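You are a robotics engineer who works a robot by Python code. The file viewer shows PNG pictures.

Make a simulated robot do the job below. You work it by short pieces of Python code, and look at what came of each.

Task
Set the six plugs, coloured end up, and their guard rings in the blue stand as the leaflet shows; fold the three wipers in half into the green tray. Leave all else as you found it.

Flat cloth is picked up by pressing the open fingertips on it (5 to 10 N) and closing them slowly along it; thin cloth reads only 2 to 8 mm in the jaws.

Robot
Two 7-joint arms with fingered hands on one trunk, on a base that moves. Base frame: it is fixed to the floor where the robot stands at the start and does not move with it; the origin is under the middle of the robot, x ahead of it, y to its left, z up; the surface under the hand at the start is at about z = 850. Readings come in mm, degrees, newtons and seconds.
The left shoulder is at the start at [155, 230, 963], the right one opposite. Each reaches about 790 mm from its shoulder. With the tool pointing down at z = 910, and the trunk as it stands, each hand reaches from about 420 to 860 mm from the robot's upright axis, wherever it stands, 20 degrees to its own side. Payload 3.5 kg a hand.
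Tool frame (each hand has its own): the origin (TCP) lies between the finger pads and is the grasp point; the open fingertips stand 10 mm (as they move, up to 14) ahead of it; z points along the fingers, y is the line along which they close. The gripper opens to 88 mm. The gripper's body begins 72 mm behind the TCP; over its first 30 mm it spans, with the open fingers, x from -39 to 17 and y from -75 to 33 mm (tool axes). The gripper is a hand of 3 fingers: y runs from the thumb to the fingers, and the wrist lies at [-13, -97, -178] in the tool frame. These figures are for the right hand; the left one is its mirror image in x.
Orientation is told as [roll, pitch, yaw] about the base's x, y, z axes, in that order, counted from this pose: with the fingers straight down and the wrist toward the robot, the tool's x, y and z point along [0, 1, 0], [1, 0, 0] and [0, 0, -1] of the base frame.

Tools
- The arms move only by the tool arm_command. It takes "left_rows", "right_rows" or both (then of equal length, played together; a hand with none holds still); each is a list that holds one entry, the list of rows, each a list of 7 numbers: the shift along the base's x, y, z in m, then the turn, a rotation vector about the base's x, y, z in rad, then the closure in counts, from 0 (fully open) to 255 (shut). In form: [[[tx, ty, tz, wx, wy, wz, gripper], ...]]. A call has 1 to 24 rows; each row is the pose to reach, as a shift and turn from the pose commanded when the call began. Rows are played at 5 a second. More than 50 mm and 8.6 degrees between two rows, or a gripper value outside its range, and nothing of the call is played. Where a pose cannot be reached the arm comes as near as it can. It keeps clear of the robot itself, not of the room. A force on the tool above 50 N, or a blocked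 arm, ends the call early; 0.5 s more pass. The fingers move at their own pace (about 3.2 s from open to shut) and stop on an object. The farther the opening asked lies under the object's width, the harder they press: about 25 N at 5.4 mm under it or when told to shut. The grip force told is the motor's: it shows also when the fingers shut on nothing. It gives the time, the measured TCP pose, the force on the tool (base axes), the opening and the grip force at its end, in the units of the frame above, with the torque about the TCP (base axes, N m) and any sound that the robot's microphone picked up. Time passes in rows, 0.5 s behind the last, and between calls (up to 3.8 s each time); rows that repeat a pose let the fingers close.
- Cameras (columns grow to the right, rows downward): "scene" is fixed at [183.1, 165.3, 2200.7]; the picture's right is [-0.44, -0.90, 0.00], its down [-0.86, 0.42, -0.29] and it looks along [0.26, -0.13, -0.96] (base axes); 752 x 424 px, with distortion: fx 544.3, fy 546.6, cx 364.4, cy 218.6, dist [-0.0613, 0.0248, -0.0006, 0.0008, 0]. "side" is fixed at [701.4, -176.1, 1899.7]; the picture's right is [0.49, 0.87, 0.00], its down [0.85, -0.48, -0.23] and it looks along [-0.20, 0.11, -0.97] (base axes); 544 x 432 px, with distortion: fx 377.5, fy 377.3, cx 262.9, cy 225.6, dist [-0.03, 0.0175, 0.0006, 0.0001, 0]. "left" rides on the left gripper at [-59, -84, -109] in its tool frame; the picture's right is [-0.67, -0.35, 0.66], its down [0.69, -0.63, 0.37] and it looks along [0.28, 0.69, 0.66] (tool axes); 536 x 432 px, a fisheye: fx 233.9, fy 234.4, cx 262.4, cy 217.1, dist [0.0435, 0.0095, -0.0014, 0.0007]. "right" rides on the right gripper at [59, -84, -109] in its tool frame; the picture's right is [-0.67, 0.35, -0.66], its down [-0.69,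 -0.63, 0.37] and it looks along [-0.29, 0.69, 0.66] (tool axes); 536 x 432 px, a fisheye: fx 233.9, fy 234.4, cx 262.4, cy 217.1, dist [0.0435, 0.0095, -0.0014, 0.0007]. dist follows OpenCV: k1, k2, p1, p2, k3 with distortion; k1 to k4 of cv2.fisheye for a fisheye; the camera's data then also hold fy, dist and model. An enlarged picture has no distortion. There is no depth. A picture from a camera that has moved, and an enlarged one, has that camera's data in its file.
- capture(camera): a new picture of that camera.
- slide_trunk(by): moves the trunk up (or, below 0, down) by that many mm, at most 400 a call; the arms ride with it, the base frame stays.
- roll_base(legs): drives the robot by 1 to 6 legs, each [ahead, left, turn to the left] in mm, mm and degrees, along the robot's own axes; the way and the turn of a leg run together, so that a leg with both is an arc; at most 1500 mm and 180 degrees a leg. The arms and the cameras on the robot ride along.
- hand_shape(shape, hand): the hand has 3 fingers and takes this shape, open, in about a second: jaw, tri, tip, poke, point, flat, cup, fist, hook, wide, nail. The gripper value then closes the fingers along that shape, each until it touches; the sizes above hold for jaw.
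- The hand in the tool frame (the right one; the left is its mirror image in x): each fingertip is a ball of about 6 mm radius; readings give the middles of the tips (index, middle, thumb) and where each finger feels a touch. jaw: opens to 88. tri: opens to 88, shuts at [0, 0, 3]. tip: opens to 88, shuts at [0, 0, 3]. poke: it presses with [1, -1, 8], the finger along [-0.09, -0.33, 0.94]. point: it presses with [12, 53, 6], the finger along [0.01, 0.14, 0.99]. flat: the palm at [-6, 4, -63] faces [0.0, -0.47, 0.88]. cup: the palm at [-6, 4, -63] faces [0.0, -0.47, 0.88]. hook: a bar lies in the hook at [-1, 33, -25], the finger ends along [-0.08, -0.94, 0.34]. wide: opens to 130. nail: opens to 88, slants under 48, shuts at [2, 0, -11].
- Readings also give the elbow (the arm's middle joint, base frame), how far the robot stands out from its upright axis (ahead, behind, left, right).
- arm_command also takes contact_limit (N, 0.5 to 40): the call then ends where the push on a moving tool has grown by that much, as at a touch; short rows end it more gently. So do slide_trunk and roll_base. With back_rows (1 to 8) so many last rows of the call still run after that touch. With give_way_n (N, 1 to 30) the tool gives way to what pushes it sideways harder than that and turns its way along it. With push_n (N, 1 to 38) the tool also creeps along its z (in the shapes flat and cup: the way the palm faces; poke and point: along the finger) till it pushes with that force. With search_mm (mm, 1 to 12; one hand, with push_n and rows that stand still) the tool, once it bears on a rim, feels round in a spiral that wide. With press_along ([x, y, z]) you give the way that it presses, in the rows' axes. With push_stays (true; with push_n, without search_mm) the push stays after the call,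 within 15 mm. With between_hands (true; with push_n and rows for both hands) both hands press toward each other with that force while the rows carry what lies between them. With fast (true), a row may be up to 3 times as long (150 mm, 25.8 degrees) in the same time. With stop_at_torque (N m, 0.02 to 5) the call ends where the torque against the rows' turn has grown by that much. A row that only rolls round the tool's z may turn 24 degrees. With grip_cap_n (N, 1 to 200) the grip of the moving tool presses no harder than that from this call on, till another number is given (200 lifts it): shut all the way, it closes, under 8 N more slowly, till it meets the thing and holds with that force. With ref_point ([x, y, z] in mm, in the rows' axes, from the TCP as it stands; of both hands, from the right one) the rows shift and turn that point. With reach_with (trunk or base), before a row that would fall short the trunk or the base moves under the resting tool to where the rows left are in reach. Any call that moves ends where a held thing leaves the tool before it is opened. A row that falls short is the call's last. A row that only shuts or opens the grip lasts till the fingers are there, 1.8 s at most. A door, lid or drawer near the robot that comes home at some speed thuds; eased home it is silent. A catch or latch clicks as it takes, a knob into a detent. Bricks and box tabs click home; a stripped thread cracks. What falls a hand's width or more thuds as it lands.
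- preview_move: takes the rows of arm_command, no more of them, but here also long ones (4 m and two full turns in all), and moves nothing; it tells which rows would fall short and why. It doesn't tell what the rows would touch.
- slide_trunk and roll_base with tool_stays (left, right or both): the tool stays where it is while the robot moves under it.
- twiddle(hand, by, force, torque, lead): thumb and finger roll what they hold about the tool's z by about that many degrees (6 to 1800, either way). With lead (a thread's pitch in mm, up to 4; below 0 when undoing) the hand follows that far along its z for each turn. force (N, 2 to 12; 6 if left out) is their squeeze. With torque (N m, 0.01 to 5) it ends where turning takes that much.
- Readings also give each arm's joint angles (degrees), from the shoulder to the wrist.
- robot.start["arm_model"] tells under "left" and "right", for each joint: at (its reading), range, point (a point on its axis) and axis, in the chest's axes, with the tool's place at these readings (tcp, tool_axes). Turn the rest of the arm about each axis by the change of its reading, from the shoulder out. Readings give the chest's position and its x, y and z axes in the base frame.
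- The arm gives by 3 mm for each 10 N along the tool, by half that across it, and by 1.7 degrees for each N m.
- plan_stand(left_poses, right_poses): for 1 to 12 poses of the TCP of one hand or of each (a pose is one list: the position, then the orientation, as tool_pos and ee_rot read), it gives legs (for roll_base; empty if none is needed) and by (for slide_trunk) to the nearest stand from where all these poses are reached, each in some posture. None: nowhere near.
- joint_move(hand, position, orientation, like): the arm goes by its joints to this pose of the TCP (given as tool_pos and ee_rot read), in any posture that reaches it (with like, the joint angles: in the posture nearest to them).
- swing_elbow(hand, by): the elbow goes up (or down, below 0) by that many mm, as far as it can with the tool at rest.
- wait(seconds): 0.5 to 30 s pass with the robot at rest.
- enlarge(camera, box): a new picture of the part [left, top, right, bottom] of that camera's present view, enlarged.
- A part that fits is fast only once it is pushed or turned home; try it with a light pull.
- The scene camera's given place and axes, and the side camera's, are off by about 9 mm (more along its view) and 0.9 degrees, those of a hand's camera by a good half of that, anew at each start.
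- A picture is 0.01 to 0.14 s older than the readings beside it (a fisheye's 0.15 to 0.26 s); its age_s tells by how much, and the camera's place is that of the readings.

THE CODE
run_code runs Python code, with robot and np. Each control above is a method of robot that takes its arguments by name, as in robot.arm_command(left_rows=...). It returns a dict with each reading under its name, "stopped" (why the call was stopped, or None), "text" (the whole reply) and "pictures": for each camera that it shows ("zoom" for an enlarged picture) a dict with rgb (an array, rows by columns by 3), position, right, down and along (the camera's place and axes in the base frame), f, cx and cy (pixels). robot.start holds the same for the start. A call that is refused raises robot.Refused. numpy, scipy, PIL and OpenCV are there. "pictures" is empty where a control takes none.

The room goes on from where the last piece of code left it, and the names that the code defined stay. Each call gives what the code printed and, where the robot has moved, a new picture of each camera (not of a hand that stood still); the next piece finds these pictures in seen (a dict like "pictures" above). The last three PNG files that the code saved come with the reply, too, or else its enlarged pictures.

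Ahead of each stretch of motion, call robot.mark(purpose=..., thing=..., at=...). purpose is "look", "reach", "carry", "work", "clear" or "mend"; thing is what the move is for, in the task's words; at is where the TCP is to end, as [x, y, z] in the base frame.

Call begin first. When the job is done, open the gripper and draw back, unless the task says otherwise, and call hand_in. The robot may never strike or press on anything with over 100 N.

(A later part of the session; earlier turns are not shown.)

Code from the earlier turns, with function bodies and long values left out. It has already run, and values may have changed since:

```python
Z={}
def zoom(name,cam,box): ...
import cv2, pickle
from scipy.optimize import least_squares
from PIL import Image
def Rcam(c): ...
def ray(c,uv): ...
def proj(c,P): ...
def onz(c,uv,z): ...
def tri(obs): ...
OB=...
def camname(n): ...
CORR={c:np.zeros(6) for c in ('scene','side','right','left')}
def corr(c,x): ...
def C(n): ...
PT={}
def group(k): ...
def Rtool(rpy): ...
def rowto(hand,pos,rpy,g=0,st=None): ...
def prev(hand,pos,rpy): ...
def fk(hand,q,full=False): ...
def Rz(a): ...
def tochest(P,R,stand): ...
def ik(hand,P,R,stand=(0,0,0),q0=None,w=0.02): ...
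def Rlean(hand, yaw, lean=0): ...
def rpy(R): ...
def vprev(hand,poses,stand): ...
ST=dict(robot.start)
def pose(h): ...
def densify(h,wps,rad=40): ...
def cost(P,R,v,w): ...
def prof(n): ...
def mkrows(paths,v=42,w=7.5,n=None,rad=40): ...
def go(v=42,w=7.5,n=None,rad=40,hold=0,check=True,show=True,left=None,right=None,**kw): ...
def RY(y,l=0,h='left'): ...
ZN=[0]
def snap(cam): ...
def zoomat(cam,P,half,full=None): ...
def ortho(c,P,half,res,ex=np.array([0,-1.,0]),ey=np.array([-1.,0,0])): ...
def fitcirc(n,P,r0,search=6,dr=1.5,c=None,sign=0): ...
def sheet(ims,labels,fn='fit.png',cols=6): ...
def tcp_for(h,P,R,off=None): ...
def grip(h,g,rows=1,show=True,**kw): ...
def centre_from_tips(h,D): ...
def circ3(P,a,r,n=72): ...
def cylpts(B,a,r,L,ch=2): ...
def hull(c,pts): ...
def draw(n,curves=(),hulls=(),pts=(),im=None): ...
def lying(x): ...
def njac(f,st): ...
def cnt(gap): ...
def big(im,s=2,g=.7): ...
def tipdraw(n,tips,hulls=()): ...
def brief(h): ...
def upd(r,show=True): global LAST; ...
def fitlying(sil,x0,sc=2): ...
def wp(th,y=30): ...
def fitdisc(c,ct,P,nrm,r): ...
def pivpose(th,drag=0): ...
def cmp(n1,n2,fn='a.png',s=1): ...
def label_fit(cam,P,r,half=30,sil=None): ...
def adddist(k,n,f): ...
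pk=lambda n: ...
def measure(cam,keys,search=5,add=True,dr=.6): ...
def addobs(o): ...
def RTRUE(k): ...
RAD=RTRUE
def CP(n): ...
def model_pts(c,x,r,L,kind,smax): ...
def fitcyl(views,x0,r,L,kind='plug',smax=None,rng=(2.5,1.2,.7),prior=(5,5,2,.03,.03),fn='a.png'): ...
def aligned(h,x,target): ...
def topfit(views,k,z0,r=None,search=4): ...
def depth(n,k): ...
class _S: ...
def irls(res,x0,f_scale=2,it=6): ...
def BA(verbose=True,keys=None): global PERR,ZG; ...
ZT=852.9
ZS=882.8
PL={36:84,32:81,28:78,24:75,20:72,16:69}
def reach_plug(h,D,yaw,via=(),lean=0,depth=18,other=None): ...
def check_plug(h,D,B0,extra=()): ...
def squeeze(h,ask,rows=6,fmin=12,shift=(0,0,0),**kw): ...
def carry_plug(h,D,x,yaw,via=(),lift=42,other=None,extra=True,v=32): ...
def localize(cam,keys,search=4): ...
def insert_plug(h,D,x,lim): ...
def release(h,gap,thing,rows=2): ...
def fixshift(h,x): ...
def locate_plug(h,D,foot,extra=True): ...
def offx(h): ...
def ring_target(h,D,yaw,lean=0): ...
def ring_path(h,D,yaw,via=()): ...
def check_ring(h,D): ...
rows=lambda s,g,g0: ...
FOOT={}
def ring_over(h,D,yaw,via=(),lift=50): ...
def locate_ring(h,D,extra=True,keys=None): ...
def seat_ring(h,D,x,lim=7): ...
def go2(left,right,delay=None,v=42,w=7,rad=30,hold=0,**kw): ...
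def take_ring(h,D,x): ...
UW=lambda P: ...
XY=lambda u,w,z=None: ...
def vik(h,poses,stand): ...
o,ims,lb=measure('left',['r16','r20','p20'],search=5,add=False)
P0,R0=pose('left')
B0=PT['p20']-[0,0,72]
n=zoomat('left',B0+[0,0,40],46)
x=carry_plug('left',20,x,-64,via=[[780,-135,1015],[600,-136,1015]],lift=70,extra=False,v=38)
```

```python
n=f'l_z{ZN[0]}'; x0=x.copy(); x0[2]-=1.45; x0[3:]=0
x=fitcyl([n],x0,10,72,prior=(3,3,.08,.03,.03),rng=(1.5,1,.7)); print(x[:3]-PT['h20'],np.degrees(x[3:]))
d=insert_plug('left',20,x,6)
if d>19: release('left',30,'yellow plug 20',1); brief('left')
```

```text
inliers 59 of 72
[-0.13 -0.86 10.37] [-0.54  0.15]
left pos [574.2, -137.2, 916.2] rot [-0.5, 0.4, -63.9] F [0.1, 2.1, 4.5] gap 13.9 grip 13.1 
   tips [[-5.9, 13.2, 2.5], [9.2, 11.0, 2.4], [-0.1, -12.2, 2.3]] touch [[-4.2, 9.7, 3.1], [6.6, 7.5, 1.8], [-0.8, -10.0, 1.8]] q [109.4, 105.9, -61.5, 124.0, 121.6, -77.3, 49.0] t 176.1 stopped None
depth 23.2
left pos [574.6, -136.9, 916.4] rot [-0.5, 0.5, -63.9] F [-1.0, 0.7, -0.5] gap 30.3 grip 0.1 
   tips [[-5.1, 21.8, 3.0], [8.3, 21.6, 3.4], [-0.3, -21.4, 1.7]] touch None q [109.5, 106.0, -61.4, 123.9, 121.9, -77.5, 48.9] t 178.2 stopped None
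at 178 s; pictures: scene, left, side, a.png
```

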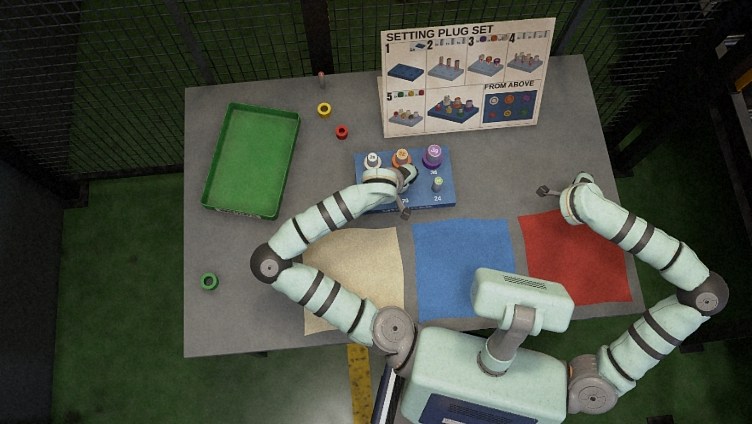

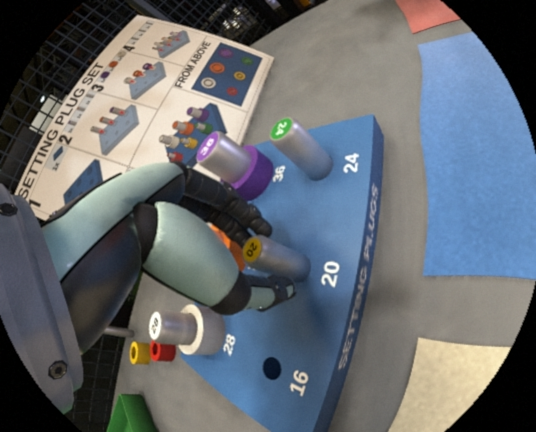

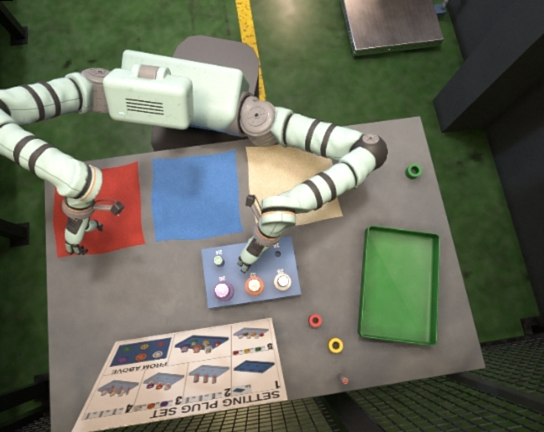

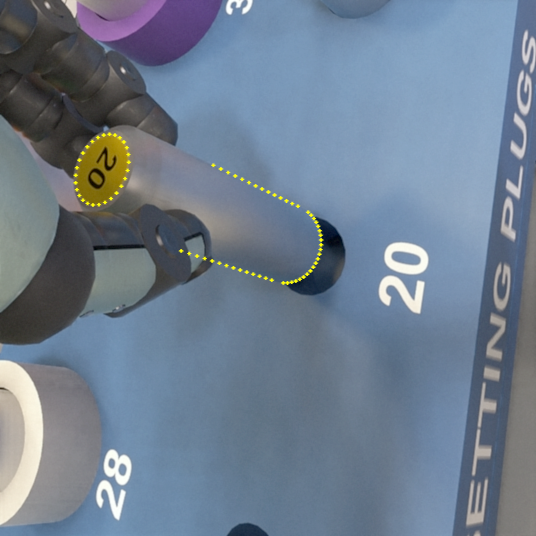

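```python
P0,R0=pose('left'); R=RY(25,32); B0=np.array([*PT['p16'][:2],ZT]); tg=B0+[0,0,69-17]-R@np.array([.4,0,2.6])
robot.mark(purpose='reach',thing='red plug 16',at=list(tg))
go(left=[(P0+[0,0,60],R0),([720,-80,985],None),(tg-R[:,2]*50+[-8,0,0],R,cnt(32)),(tg-R[:,2]*25,R,None),(tg,R,cnt(27))],v=40,w=7.5,hold=2,rad=25); brief('left'); print(tg)
localize('left',['r16','r20'])
P0,R0=pose('left'); n=zoomat('left',B0+[0,0,38],44); sh=CP(n)['position']-C(n)['position']
x=fitcyl([n],[*B0,0,0],8,69,prior=(3,3,.08,.001,.001),rng=(2,1,.7),smax=40)
T0=P0+R0@np.array([.4,0,2.6])+sh; print(x[:3]-B0,'axis minus pinch point',x[:2]-T0[:2],'pinch height',T0[2]-ZT)
```

```text
left pos [960.3, -86.5, 904.7] rot [-31.8, -0.2, 24.7] F [-1.1, 0.0, 0.3] gap 28.7 grip 0.1 
   tips [[-4.7, 19.8, 2.6], [9.0, 19.4, 2.0], [0.3, -20.8, 2.4]] touch None q [106.6, 75.6, -67.7, 41.5, 89.9, -66.9, 90.0] t 182.7 stopped None
[959.93 -86.06 907.32]
left registered on ['r20'] shift [ 0.53 -0.32 -0.12] turn [-0.01 -0.01  0.01] res 0.0
inliers 29 of 47
[0.41 0.03 0.03] axis minus pinch point [-0.48  0.78] pinch height 49.260812579446
at 183 s; pictures: scene, left, side, a.png
```

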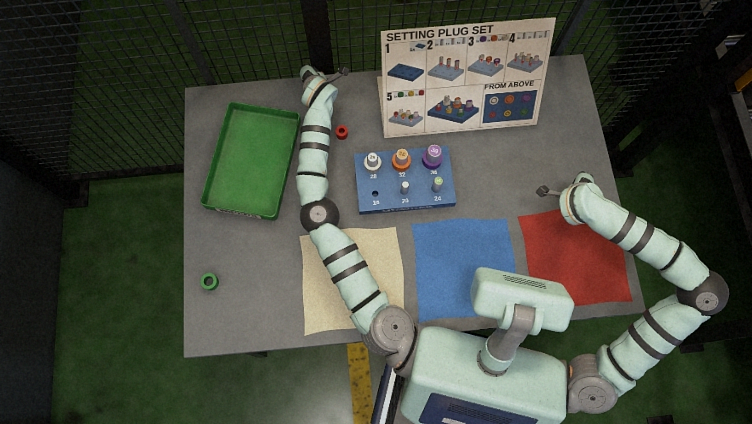

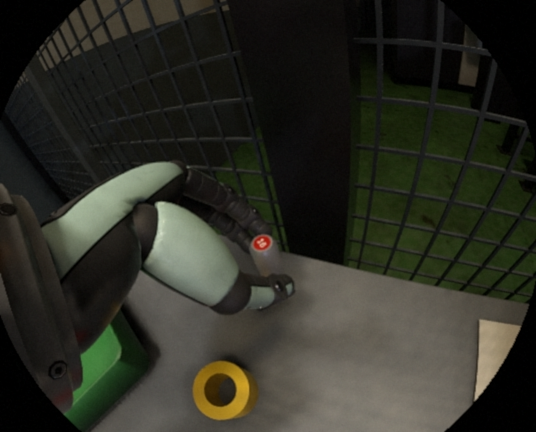

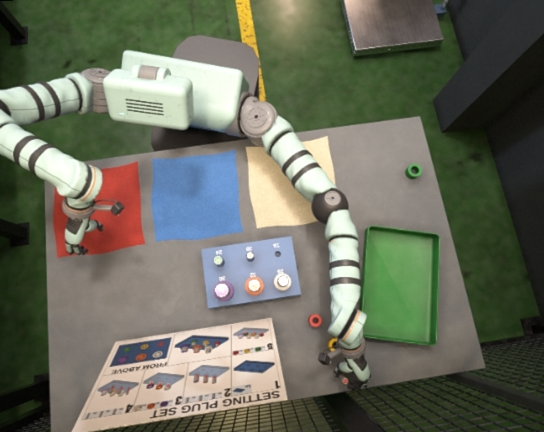

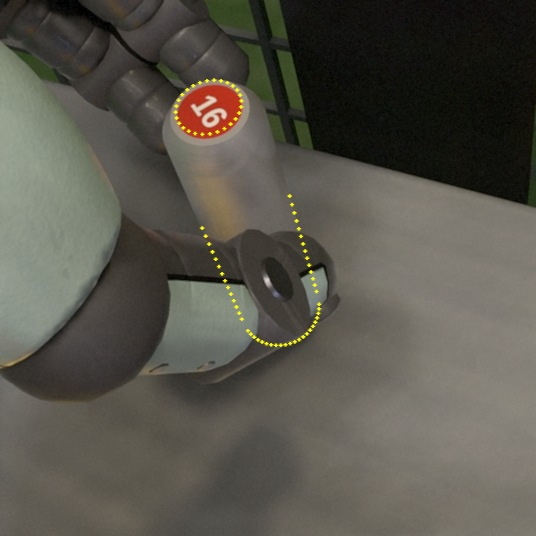

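```python
PL[16]=68
squeeze('left',2,4,fmin=4,grip_cap_n=9)
P0,R0=pose('left'); x=np.array([*(P0+R0@np.array([.8,0,2.6]))[:2],ZT,0,0]); foot=R0.T@(x[:3]-P0)
R=Rz(-40)@R0; tg=np.array([*PT['h16'][:2],ZS+10])-R@foot; print(rpy(R))
robot.mark(purpose='carry',thing='red plug 16',at=list(tg-[0,0,32]))
go(left=[(P0+[0,0,8],R0),(P0+[-10,0,42],None),([720,-15,958],None),(tg+[0,4,12],R),(tg,R)],v=36,w=5,hold=2,rad=25); brief('left')
PT['q20']=np.array([*PT['h20'][:2],ZS-22+71.5]); FREE=['h16']; LOOSE_RINGS=['r16','r20','q36','q32','q28','q24','q20']
localize('left',LOOSE_RINGS)
P0,R0=pose('left'); B0=P0+R0@foot
nL=zoomat('left',B0+[0,0,34],46); nA=zoomat('side',B0+[0,0,25],45); nB=zoomat('scene',B0+[0,0,25],45); B0=B0+CP(nL)['position']-C(nL)['position']
x=fitcyl([nL,nA,nB],[*B0,0,0],8,68,prior=(2,2,.2,.03,.03),rng=(2,1,.7),smax=40); print(x[:3]-PT['h16'],np.degrees(x[3:]),x[:3]-B0)
```

```text
left pos [960.4, -86.7, 904.3] rot [-31.8, -0.2, 24.7] F [-1.3, 0.4, 0.1] gap 11.4 grip 8.6 
   tips [[-5.7, 11.6, 3.0], [9.8, 11.3, 3.3], [0.0, -10.4, 2.4]] touch [[-3.6, 7.4, 2.2], [7.6, 7.3, 4.2], [-0.3, -7.0, 2.4]] q [106.6, 75.6, -67.7, 41.5, 89.9, -66.9, 90.0] t 184.5 stopped None
[-31.8  -0.2 -15.3]
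left pos [602.0, -67.9, 944.6] rot [-32.0, -0.2, -15.2] F [-1.6, 1.3, 1.4] gap 10.7 grip 8.5 
   tips [[-4.9, 9.3, 2.9], [9.6, 10.1, 3.5], [-0.1, -12.2, 2.3]] touch [[-4.5, 7.0, 2.3], [7.1, 6.8, 4.0], [-0.3, -7.8, 1.8]] q [106.0, 130.8, -63.8, 131.1, 116.0, -59.2, 87.8] t 188.4 stopped None
left registered on ['q32', 'q24'] shift [-1.67  0.49  0.83] turn [ 0.11 -0.08  0.2 ] res 0.15
inliers 54 of 108
[-2.56 -0.87 11.39] [1.62 1.41] [-1.   -1.01  0.09]
at 188 s; pictures: scene, left, side
```

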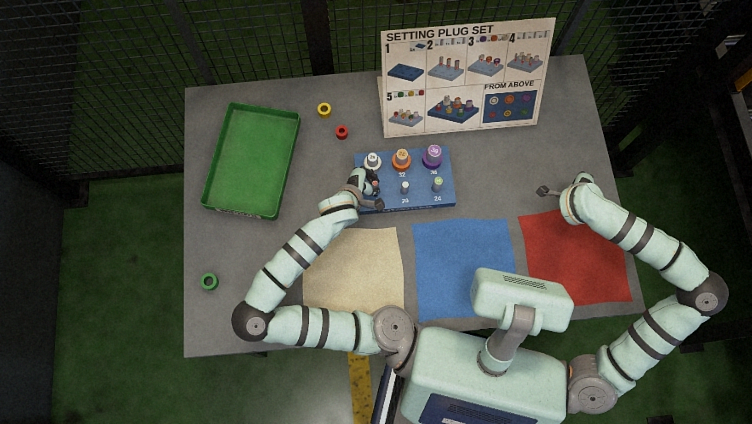

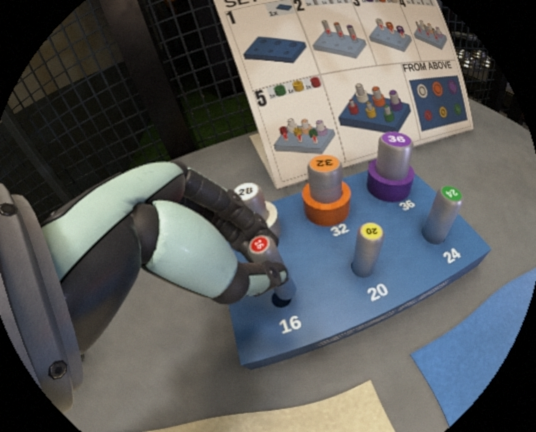

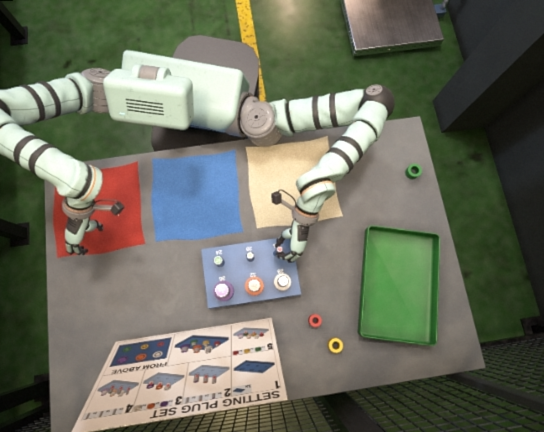

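```python
import shutil; shutil.copy('a.png','b.png')
for cam in ('scene','side'): measure(cam,['q20','q24'],search=3,dr=1.3)
for k in ('q20','q24'):
    P,e=tri([(C(n),uv) for n,uv,s in OB[k]]); print(k,P-PT[k],e); PT[k]=P
o,ims,lb=measure('left',['q20','q24','q32','q36','q28','h16'],search=4,add=False); sheet(ims,lb)
```

```text
q20 sc_z309 d [-0.7   0.15] r 8.01 ok 1.00 rms 0.03 
q24 sc_z310 d [-0.03 -0.07] r 10.01 ok 1.00 rms 0.03 
q20 sd_z312 d [-0.44  0.23] r 8.07 ok 1.00 rms 0.04 
q24 sd_z313 d [ 0.37 -0.08] r 10.06 ok 1.00 rms 0.03 
q20 [-0.53  0.16 -0.43] [0.1, 0.1]
q24 [ 0.21 -0.2  -0.77] [0.1, 0.1]
q20 l_z315 d [1.94 0.17] r 7.43 ok 0.90 rms 0.23 SKIPPED
q24 l_z316 d [1.42 0.47] r 8.97 ok 1.00 rms 0.03 
q32 l_z317 d [1.27 0.  ] r 12.96 ok 1.00 rms 0.07 
q36 l_z318 d [1.24 0.77] r 14.94 ok 0.99 rms 0.25 SKIPPED
q28 l_z319 d [1.41 0.19] r 11.03 ok 0.89 rms 0.17 SKIPPED
h16 l_z320 d [1.4 0.4] r 8.46 ok 0.63 rms 0.04
at 188 s; pictures: fit.png
```

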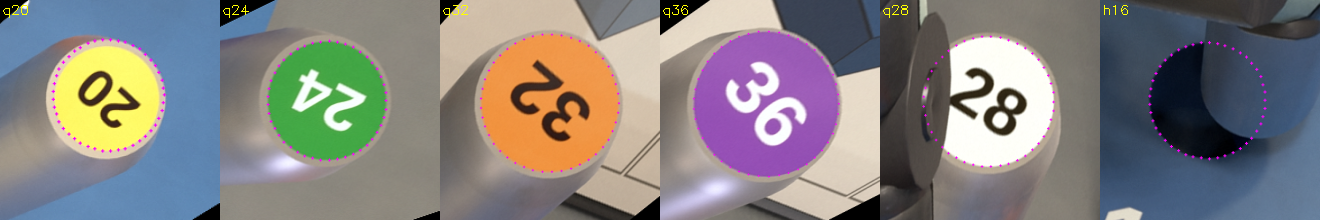

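```python
PERR[pk(nL)]=np.array([*(Rcam(Z[nL])@np.array([-1.35,-.35,0])),0,0,0])
B0=P0+R0@foot+[-1.35,-.35,0]
nL=zoomat('left',B0+[0,0,30],38); nA=zoomat('side',B0+[0,0,25],32); nB=zoomat('scene',B0+[0,0,25],32)
x=fitcyl([nL],[*B0,0,0],8,68,prior=(2,2,.1,.02,.02),rng=(1.5,.8,.5),smax=30,fn='a.png'); print(x[:3]-PT['h16'],np.degrees(x[3:]),x[:3]-B0)
a_=[x[3],x[4],1]; Image.fromarray(big(np.hstack([draw(n,hulls=[cylpts(x[:3],a_,8,68)],curves=[circ3(x[:3]+68*np.array(a_),a_,5)])[:421] for n in (nA,nB)]),1.2,.7)).save('b.png')
```

```text
inliers 17 of 23
[-0.46 -0.17 10.46] [-0.85 -0.49] [ 0.79  0.54 -0.01]
at 188 s; pictures: a.png, b.png
```

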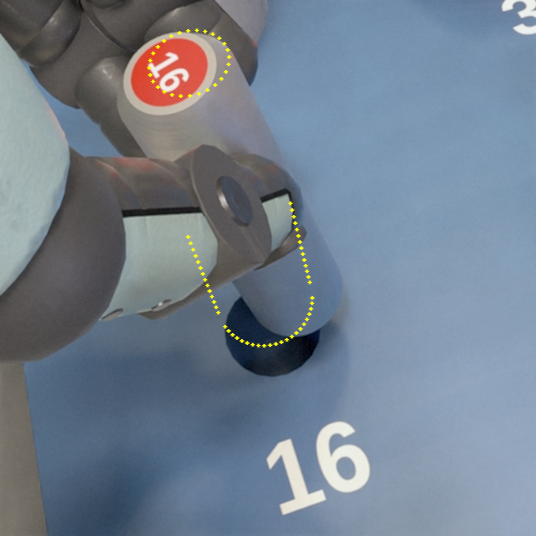

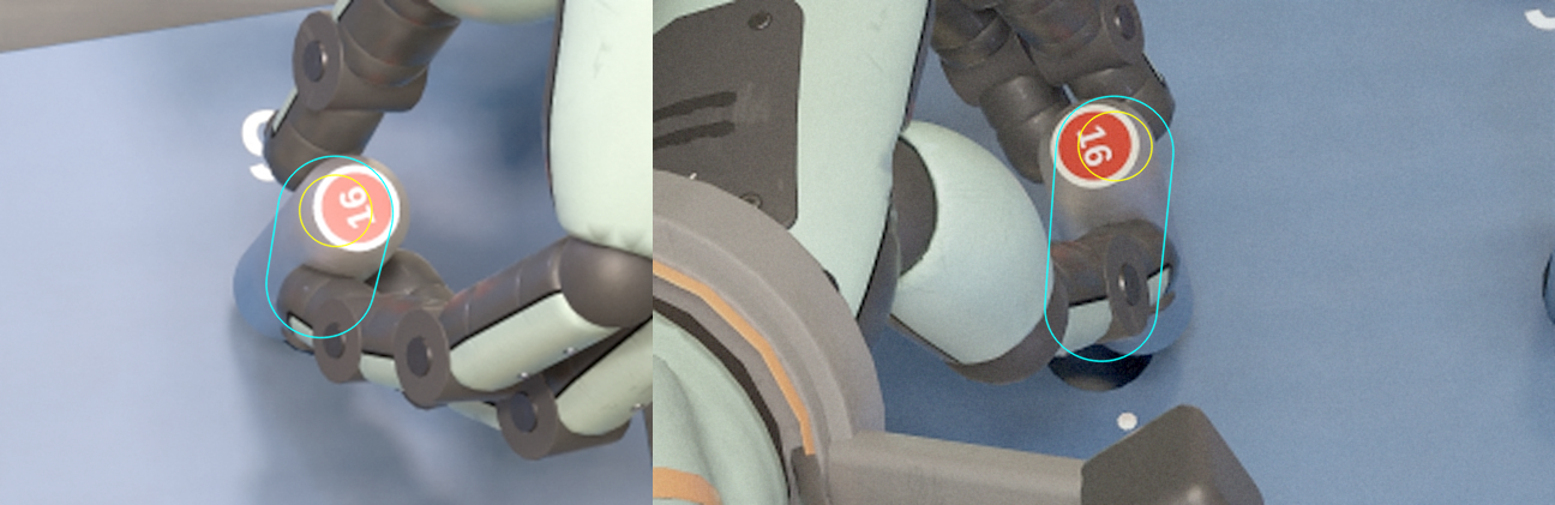

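```python
def manual(sil,tops,x0,r,L):
    def f(x):
        a=np.array([x[3],x[4],1]); a/=np.linalg.norm(a); pts=cylpts(x[:3],a,r,L); rr=[]
        for n,ps in sil.items():
            c=CP(n); H=hull(c,pts); mm=np.linalg.norm(pts[0]-c['position'])/c['f']
            rr+=[cv2.pointPolygonTest(H,(float(p[0]),float(p[1])),True)*mm for p in ps]
            if n in tops: rr+=list((proj(c,x[:3]+L*a)-tops[n])*mm*2)
        return np.array(rr)
    s=least_squares(f,x0,x_scale=[1,1,1,.01,.01],jac=njac(f,[.2,.2,.2,.003,.003])); print('manual res',np.abs(s.fun).max().round(2)); return s.x
A_=lambda p:(p[0]/1.2,p[1]/1.2); B_=lambda p:((p[0]-653)/1.2,p[1]/1.2)
x=manual({nL:[(232,283),(262,322),(300,335),(330,320),(342,290),(330,255),(120,108),(268,145)],nA:[A_(p) for p in [(234,285),(250,325),(250,245),(409,220)]],nB:[B_(p) for p in [(1192,310),(1170,347),(1140,355),(1040,160)]]},
         {nL:np.array([170,72]),nA:np.array(A_((354,208))),nB:np.array(B_((1095,145)))},x,8,68)
print(x[:3]-PT['h16'],np.degrees(x[3:]))
x=fitcyl([nL,nA,nB],x,8,68,prior=(1,1,1,.02,.02),rng=(.7,.5),smax=30); print(x[:3]-PT['h16'],np.degrees(x[3:]))
Pa,Ra=aligned('left',x,[*PT['h16'][:2],ZS+3]); print(Pa,rpy(Ra))
```

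```text
manual res 1.41
[-2.41 -5.17 10.18] [1.73 5.77]
inliers 133 of 189
[-2.53 -5.33 10.32] [1.85 6.01]
[602.87 -67.97 937.74] [-25.75  -0.4  -15.23]
at 188 s; pictures: none, as the robot has not moved
```

```python
Pa,Ra=aligned('left',x,[*PT['h16'][:2],ZS+5])
robot.mark(purpose='work',thing='red plug 16 into bore 16',at=list(Pa-[0,0,27]))
go(left=[(Pa,Ra)],n=4,hold=2); brief('left')
P0,R0=pose('left'); B0=np.array([*PT['h16'][:2],ZS+5])+(P0-Pa)
nL=zoomat('left',B0+[0,0,30],38); nA=zoomat('side',B0+[0,0,25],32); nB=zoomat('scene',B0+[0,0,25],32)
PERR[pk(nL)]=np.array([*(Rcam(Z[nL])@np.array([-1.35,-.35,0])),0,0,0])
x=fitcyl([nL,nA,nB],[*B0,0,0],8,68,prior=(1.5,1.5,.7,.03,.03),rng=(1.5,.7,.5),smax=30); print(x[:3]-PT['h16'],np.degrees(x[3:]))
```

```text
left pos [602.8, -67.6, 939.2] rot [-25.5, -0.2, -15.2] F [-0.3, 2.5, -1.5] gap 8.7 grip 9.0 
   tips [[-5.0, 11.0, 3.2], [9.6, 10.1, 3.5], [-0.4, -11.4, 3.4]] touch [[-4.3, 7.6, 3.4], [6.4, 6.8, 5.2], [-0.3, -7.0, 1.7]] q [103.7, 127.7, -59.4, 130.9, 115.3, -67.2, 91.5] t 189.7 stopped None
inliers 98 of 125
[-0.76  1.72  4.83] [ 0.55 -1.71]
at 190 s; pictures: scene, left, side
```

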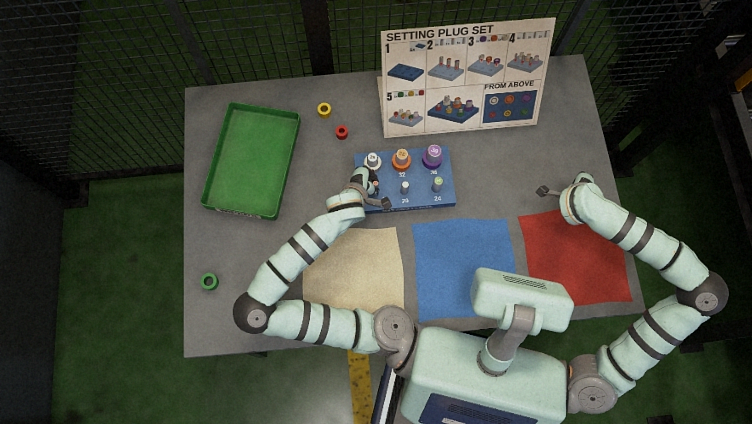

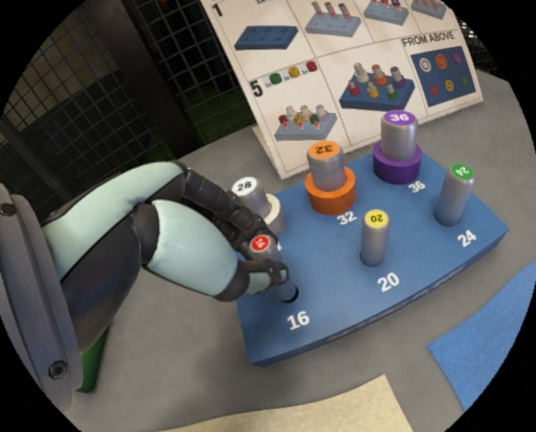

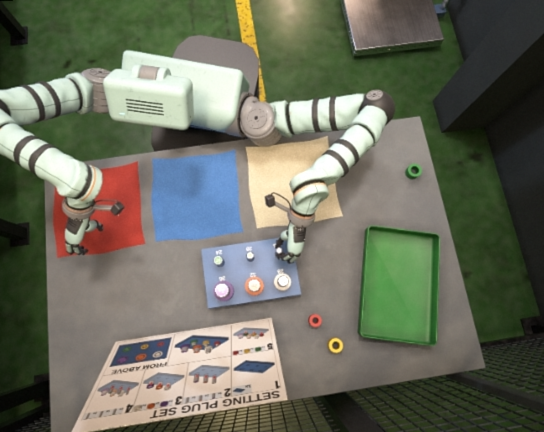

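```python
x2=x.copy(); x2[3:]*=.6
d=insert_plug('left',16,x2,6)
if d>19: release('left',28,'red plug 16',1); brief('left')
```

```text
left pos [603.2, -68.7, 912.2] rot [-26.2, -0.7, -15.2] F [-1.1, 0.6, -1.1] gap 9.5 grip 8.6 
   tips [[-5.5, 10.5, 3.2], [9.6, 10.1, 3.5], [-1.0, -12.3, 2.2]] touch [[-4.4, 7.1, 2.9], [8.0, 7.4, 3.5], [0.4, -7.1, 1.3]] q [101.5, 129.0, -63.5, 134.0, 108.0, -59.6, 91.8] t 192.3 stopped stopped in row 10 (left hand): the force on the tool changed by as much as was asked; the commanded pose now lies on the row's line, as far along as the tool got
    ["stopped in row 10 (left hand): the force on the tool changed by as much as was asked; the commanded pose now lies on the row's line, as far along as the tool got"]
depth 22.3
left pos [603.2, -69.2, 911.6] rot [-26.2, -0.8, -15.2] F [0.1, 0.7, -1.6] gap 27.4 grip 0.0 
   tips [[-6.9, 21.7, 3.2], [9.1, 20.0, 3.2], [-0.4, -21.4, 2.8]] touch None q [101.4, 128.9, -63.5, 134.0, 107.7, -59.4, 92.0] t 193.7 stopped None
at 194 s; pictures: scene, left, side
```

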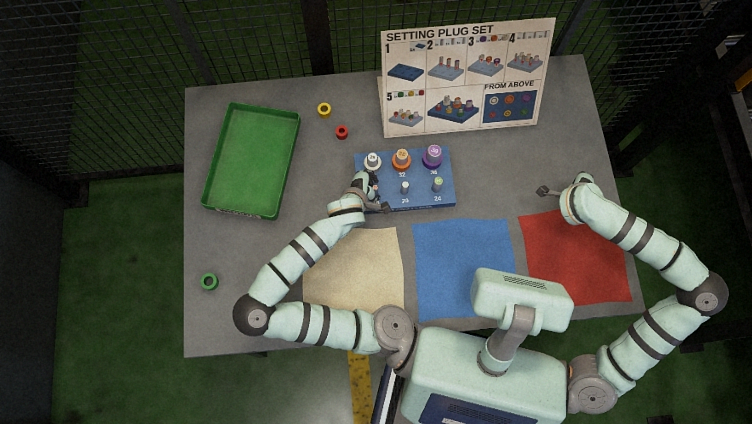

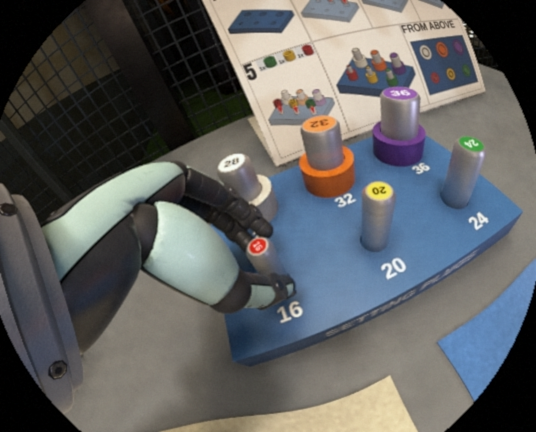

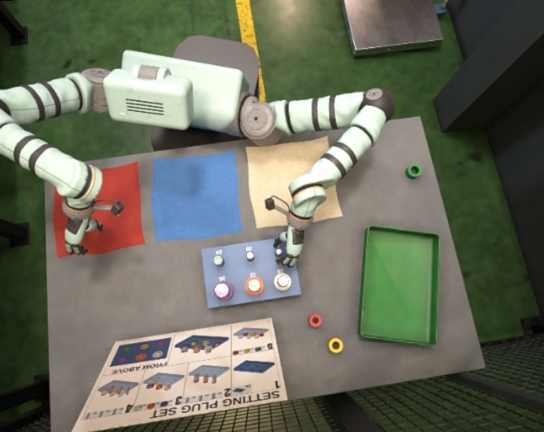

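```python
P0,R0=pose('left'); robot.mark(purpose='reach',thing='yellow guard ring',at=list(ring_target('left',20,-18)[0]))
tg,R=ring_target('left',20,-18); tg=tg+[0,0,2]
go(left=[(P0+[-3,10,48],R0),([700,-25,968],None),(tg+[0,0,50],R,cnt(54)),(tg+[0,0,10],R,None),(tg,R,cnt(48))],v=40,w=7,hold=2,rad=22); brief('left')
xl=check_ring('left',20)
PT['q16']=np.array([*PT['h16'][:2],ZS-22+68]); OB['q16']=[];OB['q20']=[];OB['q24']=[]
for cam in ('scene','side'): measure(cam,['q16','q20','q24'],search=3,dr=1.3)
for k in ('q16','q20','q24'):
    if len(OB[k])>1: P,e=tri([(C(n),uv) for n,uv,s in OB[k]]); print(k,P,P-PT[k],e); PT[k]=P
```

```text
left pos [884.3, -57.0, 872.2] rot [-0.4, 0.0, -18.1] F [1.2, 0.9, 0.7] gap 49.0 grip 0.1 
   tips [[-4.9, 29.8, 3.0], [8.9, 29.7, 2.5], [-0.1, -30.8, 2.6]] touch None q [98.7, 85.5, -59.7, 60.5, 101.3, -79.8, 47.0] t 196.7 stopped None
inliers 93 of 102
left foot [885.06 -57.26 852.94] diff [ 0.29 -0.09 -0.17] in tool [ 0.12  0.8  19.26]
q16 sc_z336 d [0.02 0.43] r 6.02 ok 1.00 rms 0.03 
q20 sc_z337 d [-0.04 -0.1 ] r 8.01 ok 1.00 rms 0.03 
q24 sc_z338 d [-0.03 -0.12] r 10.02 ok 1.00 rms 0.04 
q16 sd_z340 d [0.17 0.58] r 6.08 ok 1.00 rms 0.03 
q20 sd_z341 d [0.04 0.1 ] r 8.07 ok 1.00 rms 0.03 
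q24 sd_z342 d [0.04 0.1 ] r 10.07 ok 1.00 rms 0.03 
q16 [601.8  -67.88 928.65] [ 0.12  0.5  -0.15] [0.1, 0.1]
q20 [ 573.89 -138.03  931.86] [ 0.    0.   -0.01] [0.1, 0.1]
q24 [ 544.42 -215.58  935.04] [ 0. -0.  0.] [0.1, 0.1]
at 197 s; pictures: scene, left, side, left.png
```

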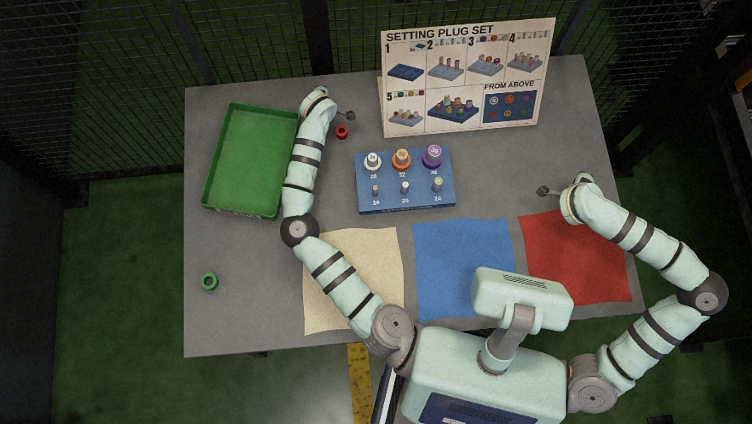

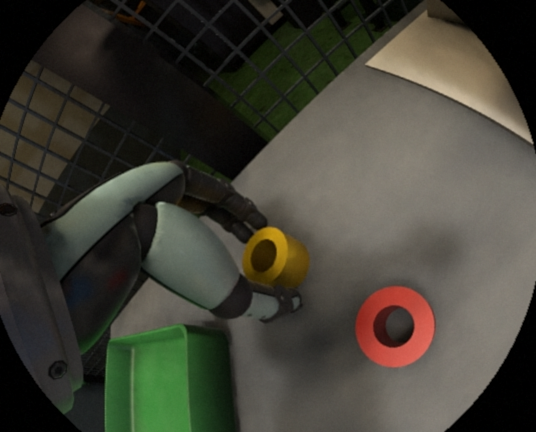

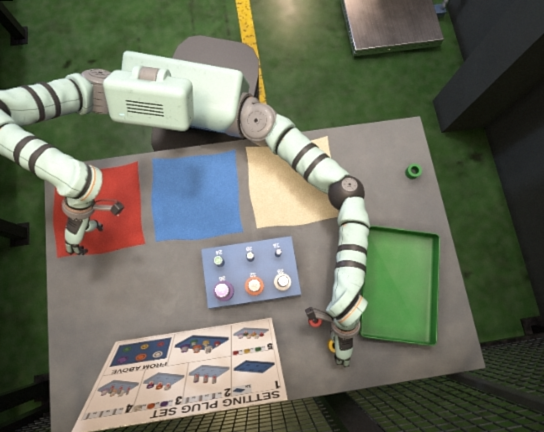

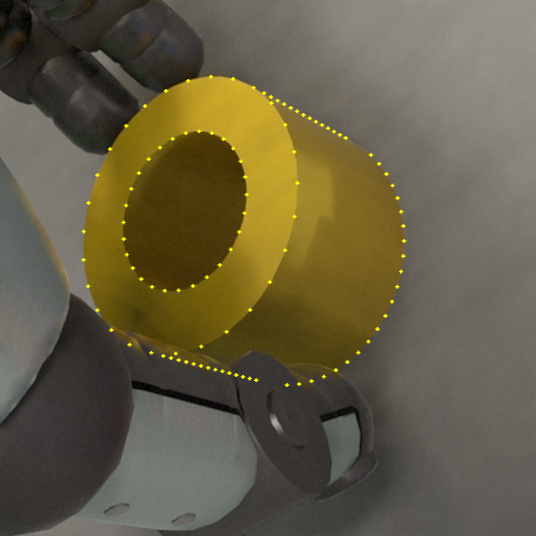

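```python
def take_ring(h,D,x,dz=0):
    squeeze(h,D+3,3,fmin=4,shift=fixshift(h,x)+[0,0,dz],grip_cap_n=12); x=check_ring(h,D); P0,R0=pose(h); FOOT[h]=R0.T@(x[:3]-P0)
take_ring('left',20,xl,-1)
FREE=[]; LOOSE_RINGS=['r16']; TOPS=['q36','q32','q28','q24','q20','q16']
def localize(cam,keys,search=4):
    full=snap(cam); obs=[]
    for k in keys:
        c=C(full); u=proj(c,PT[k]); H_,W_=c['rgb'].shape[:2]
        if not(8<u[0]<W_-8 and 8<u[1]<H_-8): continue
        try: n=zoomat(cam,PT[k],RAD(k)+search+6,full)
        except Exception as e: continue
        fs=[fitcirc(n,PT[k],RAD(k)+d,search,.15) for d in ((0,1) if k[0] in 'pq' else (0,))]; f=min(fs,key=lambda f:f['rms']/f['ok'])
        if f['ok']>.7 and f['rms']<.13: obs.append((k,n,f))
    meta={n:{a:b for a,b in Z[n].items() if a!='rgb'} for k,n,f in obs}
    def res(e):
        r=list(e/np.array([1.2,1.2,1.2,.08,.08,.08]))
        for k,n,f in obs:
            c=corr(meta[n],CORR[cam]+e); d=np.linalg.norm(PT[k]-c['position']); r+=list((proj(c,PT[k])-f['uv'])*d/c['f']/.2)
        return np.array(r)
    s=irls(res,np.zeros(6),it=3); PERR[pk(full)]=s.x
    print(cam,'registered on',[k for k,n,f in obs],'shift',Rcam(Z[full]).T@s.x[:3],'turn',s.x[3:],'res',(np.abs(res(s.x)[6:]).max()*.2).round(2) if obs else None)
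go(left=ring_over('left',20,-64,via=[[770,-70,985],[600,-130,985]],lift=45),v=40,w=6,hold=2,rad=25); brief('left')
x=locate_ring('left',20,extra=False)
```

```text
left pos [885.6, -57.9, 872.1] rot [-0.4, -0.1, -18.1] F [0.2, 1.4, 0.9] gap 29.4 grip 11.7 
   tips [[-4.7, 21.2, 3.5], [9.8, 21.0, 3.6], [0.2, -21.2, 1.9]] touch [[-3.7, 18.0, 2.7], [7.6, 17.0, 2.7], [0.0, -16.8, 1.7]] q [98.9, 85.1, -59.7, 59.9, 101.2, -79.8, 46.7] t 197.8 stopped None
inliers 87 of 98
left foot [885.43 -57.84 853.37] diff [ 0.66 -0.67  0.26] in tool [ 0.14 -0.21 18.73]
left pos [573.0, -137.9, 957.3] rot [-0.5, -0.1, -63.9] F [0.3, 1.4, 1.6] gap 29.2 grip 11.9 
   tips [[-5.1, 19.8, 3.3], [9.4, 20.4, 2.7], [1.7, -20.2, 2.1]] touch [[-3.7, 16.5, 2.8], [8.6, 15.7, 2.9], [0.9, -17.1, 2.6]] q [105.9, 103.4, -49.2, 119.6, 128.4, -87.3, 52.1] t 201.0 stopped None
left registered on ['r16', 'q36', 'q28', 'q24', 'q16'] shift [-0.25 -1.33 -0.46] turn [0.   0.03 0.02] res 0.1
inliers 84 of 98
own camera: foot-plug [-0.98 -0.33  6.13] tilt [1.76 0.1 ] slip [ 0.56 -0.53  0.11]
at 201 s; pictures: scene, left, side, left.png, a.png
```

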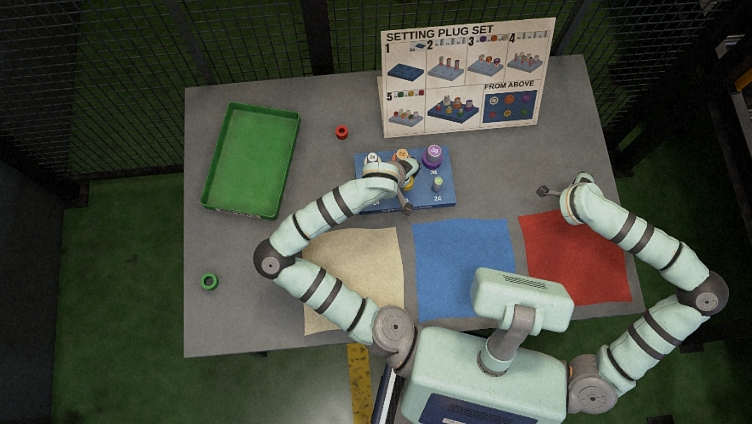

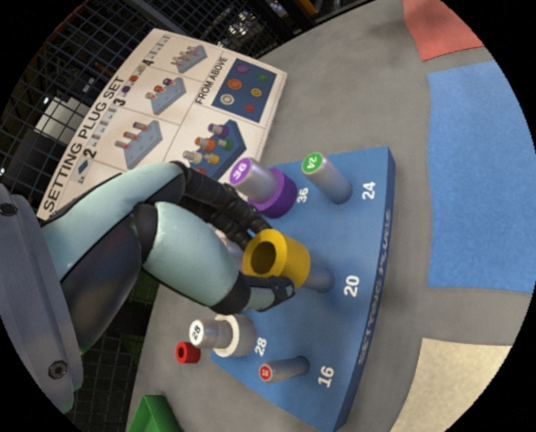

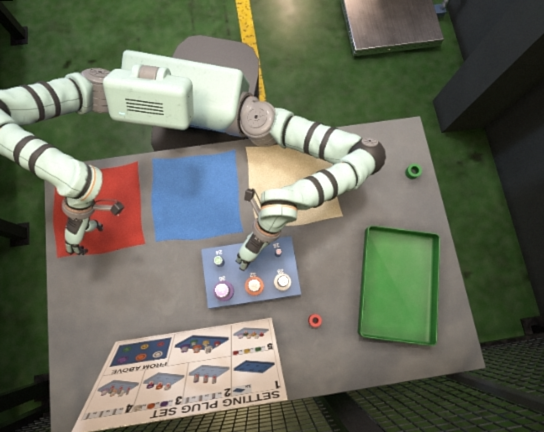

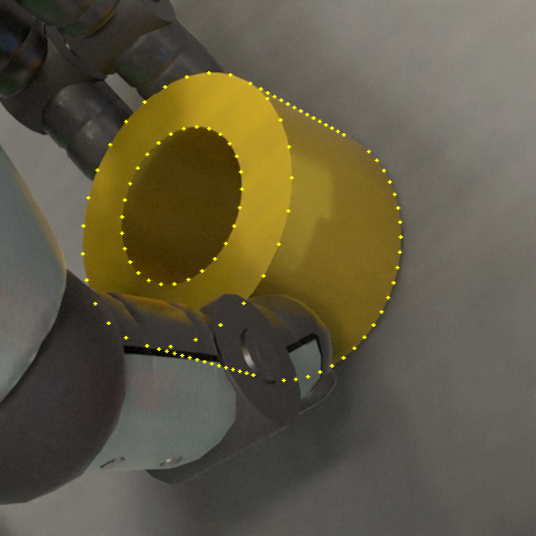

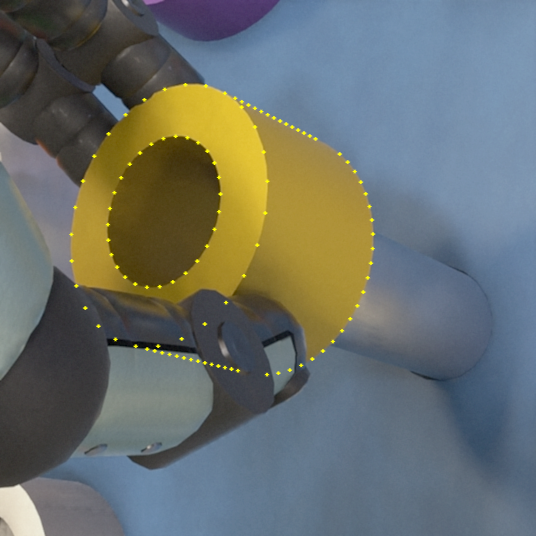

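```python
l=seat_ring('left',20,x)
if l<2.5:
    release('left',44,'yellow guard ring',1)
    P0,R0=pose('left'); tg,R=ring_target('left',16,-22); tg=tg+[0,0,1]; robot.mark(purpose='reach',thing='red guard ring',at=list(tg))
    go(left=[(P0+[0,0,76],R0),([730,-80,976],None),(tg+[0,0,50],R,cnt(50)),(tg+[0,0,10],R,None),(tg,R,cnt(44))],v=40,w=7,hold=2,rad=22); brief('left')
    xl=check_ring('left',16)
```

```text
left pos [573.6, -137.6, 900.8] rot [1.2, -1.0, -63.9] F [2.0, -1.7, 5.5] gap 29.8 grip 13.0 
   tips [[-5.1, 19.8, 3.3], [8.7, 20.2, 2.8], [-0.7, -21.0, 1.7]] touch [[-3.7, 16.9, 2.1], [7.2, 16.4, 3.3], [-0.3, -17.0, 2.2]] q [97.8, 106.7, -51.7, 126.8, 116.6, -74.1, 49.8] t 204.5 stopped None
left to go -1.3
left pos [803.1, -71.8, 868.5] rot [0.0, 0.1, -21.8] F [1.2, 0.3, 0.2] gap 45.1 grip 0.0 
   tips [[-4.8, 27.9, 3.0], [8.7, 29.7, 2.5], [-0.4, -29.3, 3.4]] touch None q [92.9, 96.4, -57.7, 87.8, 101.4, -80.3, 61.9] t 209.6 stopped None
inliers 89 of 100
left foot [803.98 -71.34 852.18] diff [ 0.35 -0.81 -0.74] in tool [ 0.75  0.67 16.32]
at 210 s; pictures: scene, left, side, left.png
```

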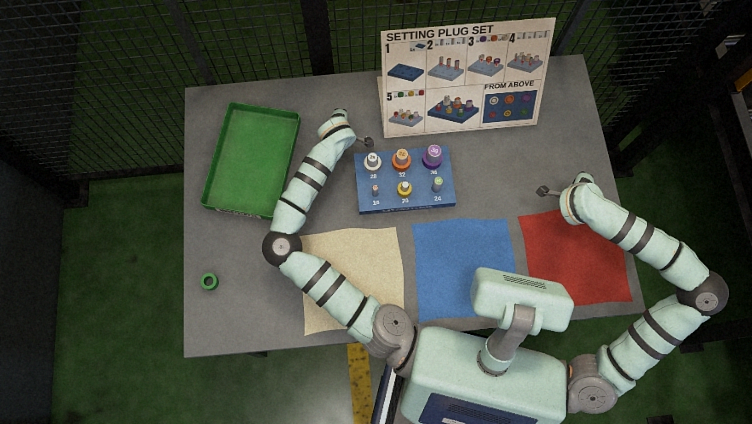

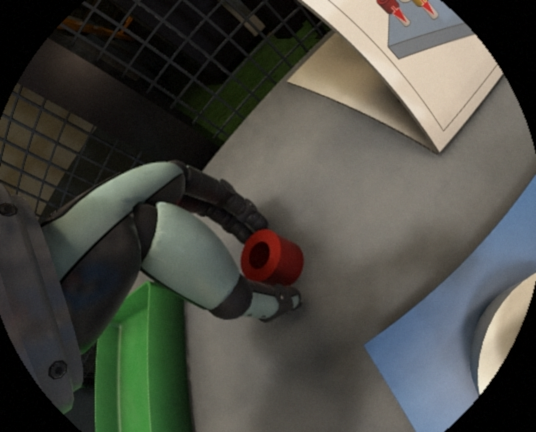

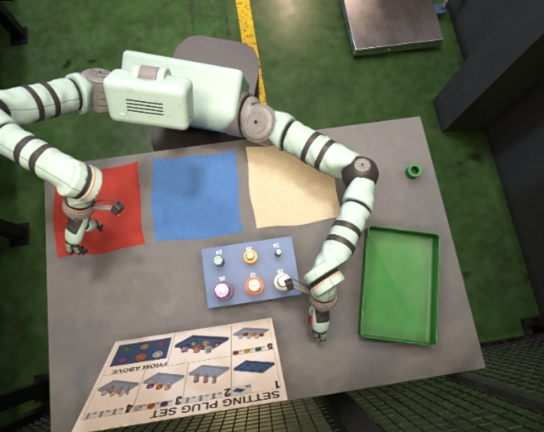

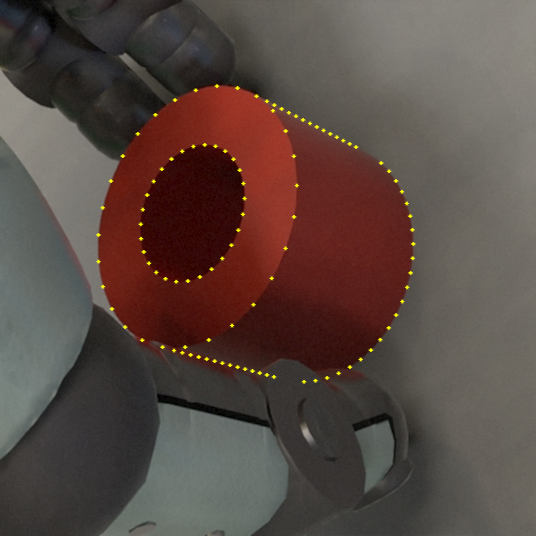

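```python
take_ring('left',16,xl,1.5); LOOSE_RINGS=[]
go(left=ring_over('left',16,-62,via=[[735,-62,978],[625,-66,980]],lift=55),v=40,w=6,hold=2,rad=25); brief('left')
x=locate_ring('left',16,extra=False)
```

```text
left pos [804.1, -71.1, 870.0] rot [0.0, 0.1, -21.8] F [0.6, 2.7, 0.2] gap 28.2 grip 11.7 
   tips [[-5.9, 19.3, 3.6], [9.3, 19.1, 2.7], [0.6, -19.5, 1.0]] touch [[-3.4, 16.0, 3.2], [8.3, 15.4, 1.9], [-0.1, -15.2, 1.8]] q [93.1, 96.3, -57.6, 87.4, 101.6, -80.5, 61.6] t 210.7 stopped None
inliers 81 of 95
left foot [804.39 -70.72 853.62] diff [ 0.76 -0.19  0.7 ] in tool [ 0.46  0.16 16.38]
left pos [600.6, -67.9, 952.9] rot [0.1, 0.0, -62.1] F [0.8, 2.4, 0.2] gap 27.5 grip 11.3 
   tips [[-5.2, 19.6, 3.4], [10.2, 18.5, 3.5], [0.6, -19.5, 1.0]] touch [[-4.7, 15.4, 3.0], [8.7, 14.9, 3.5], [0.3, -15.4, 2.1]] q [98.2, 118.9, -48.9, 119.0, 134.9, -78.8, 34.6] t 213.0 stopped None
left registered on ['q24', 'q20'] shift [-0.09 -0.05 -0.61] turn [ 0.01 -0.    0.01] res 0.06
inliers 88 of 96
own camera: foot-plug [-0.59  0.39  7.43] tilt [ 3.1 -0. ] slip [ 0.35 -0.24 -0.16]
at 213 s; pictures: scene, left, side, left.png, a.png
```

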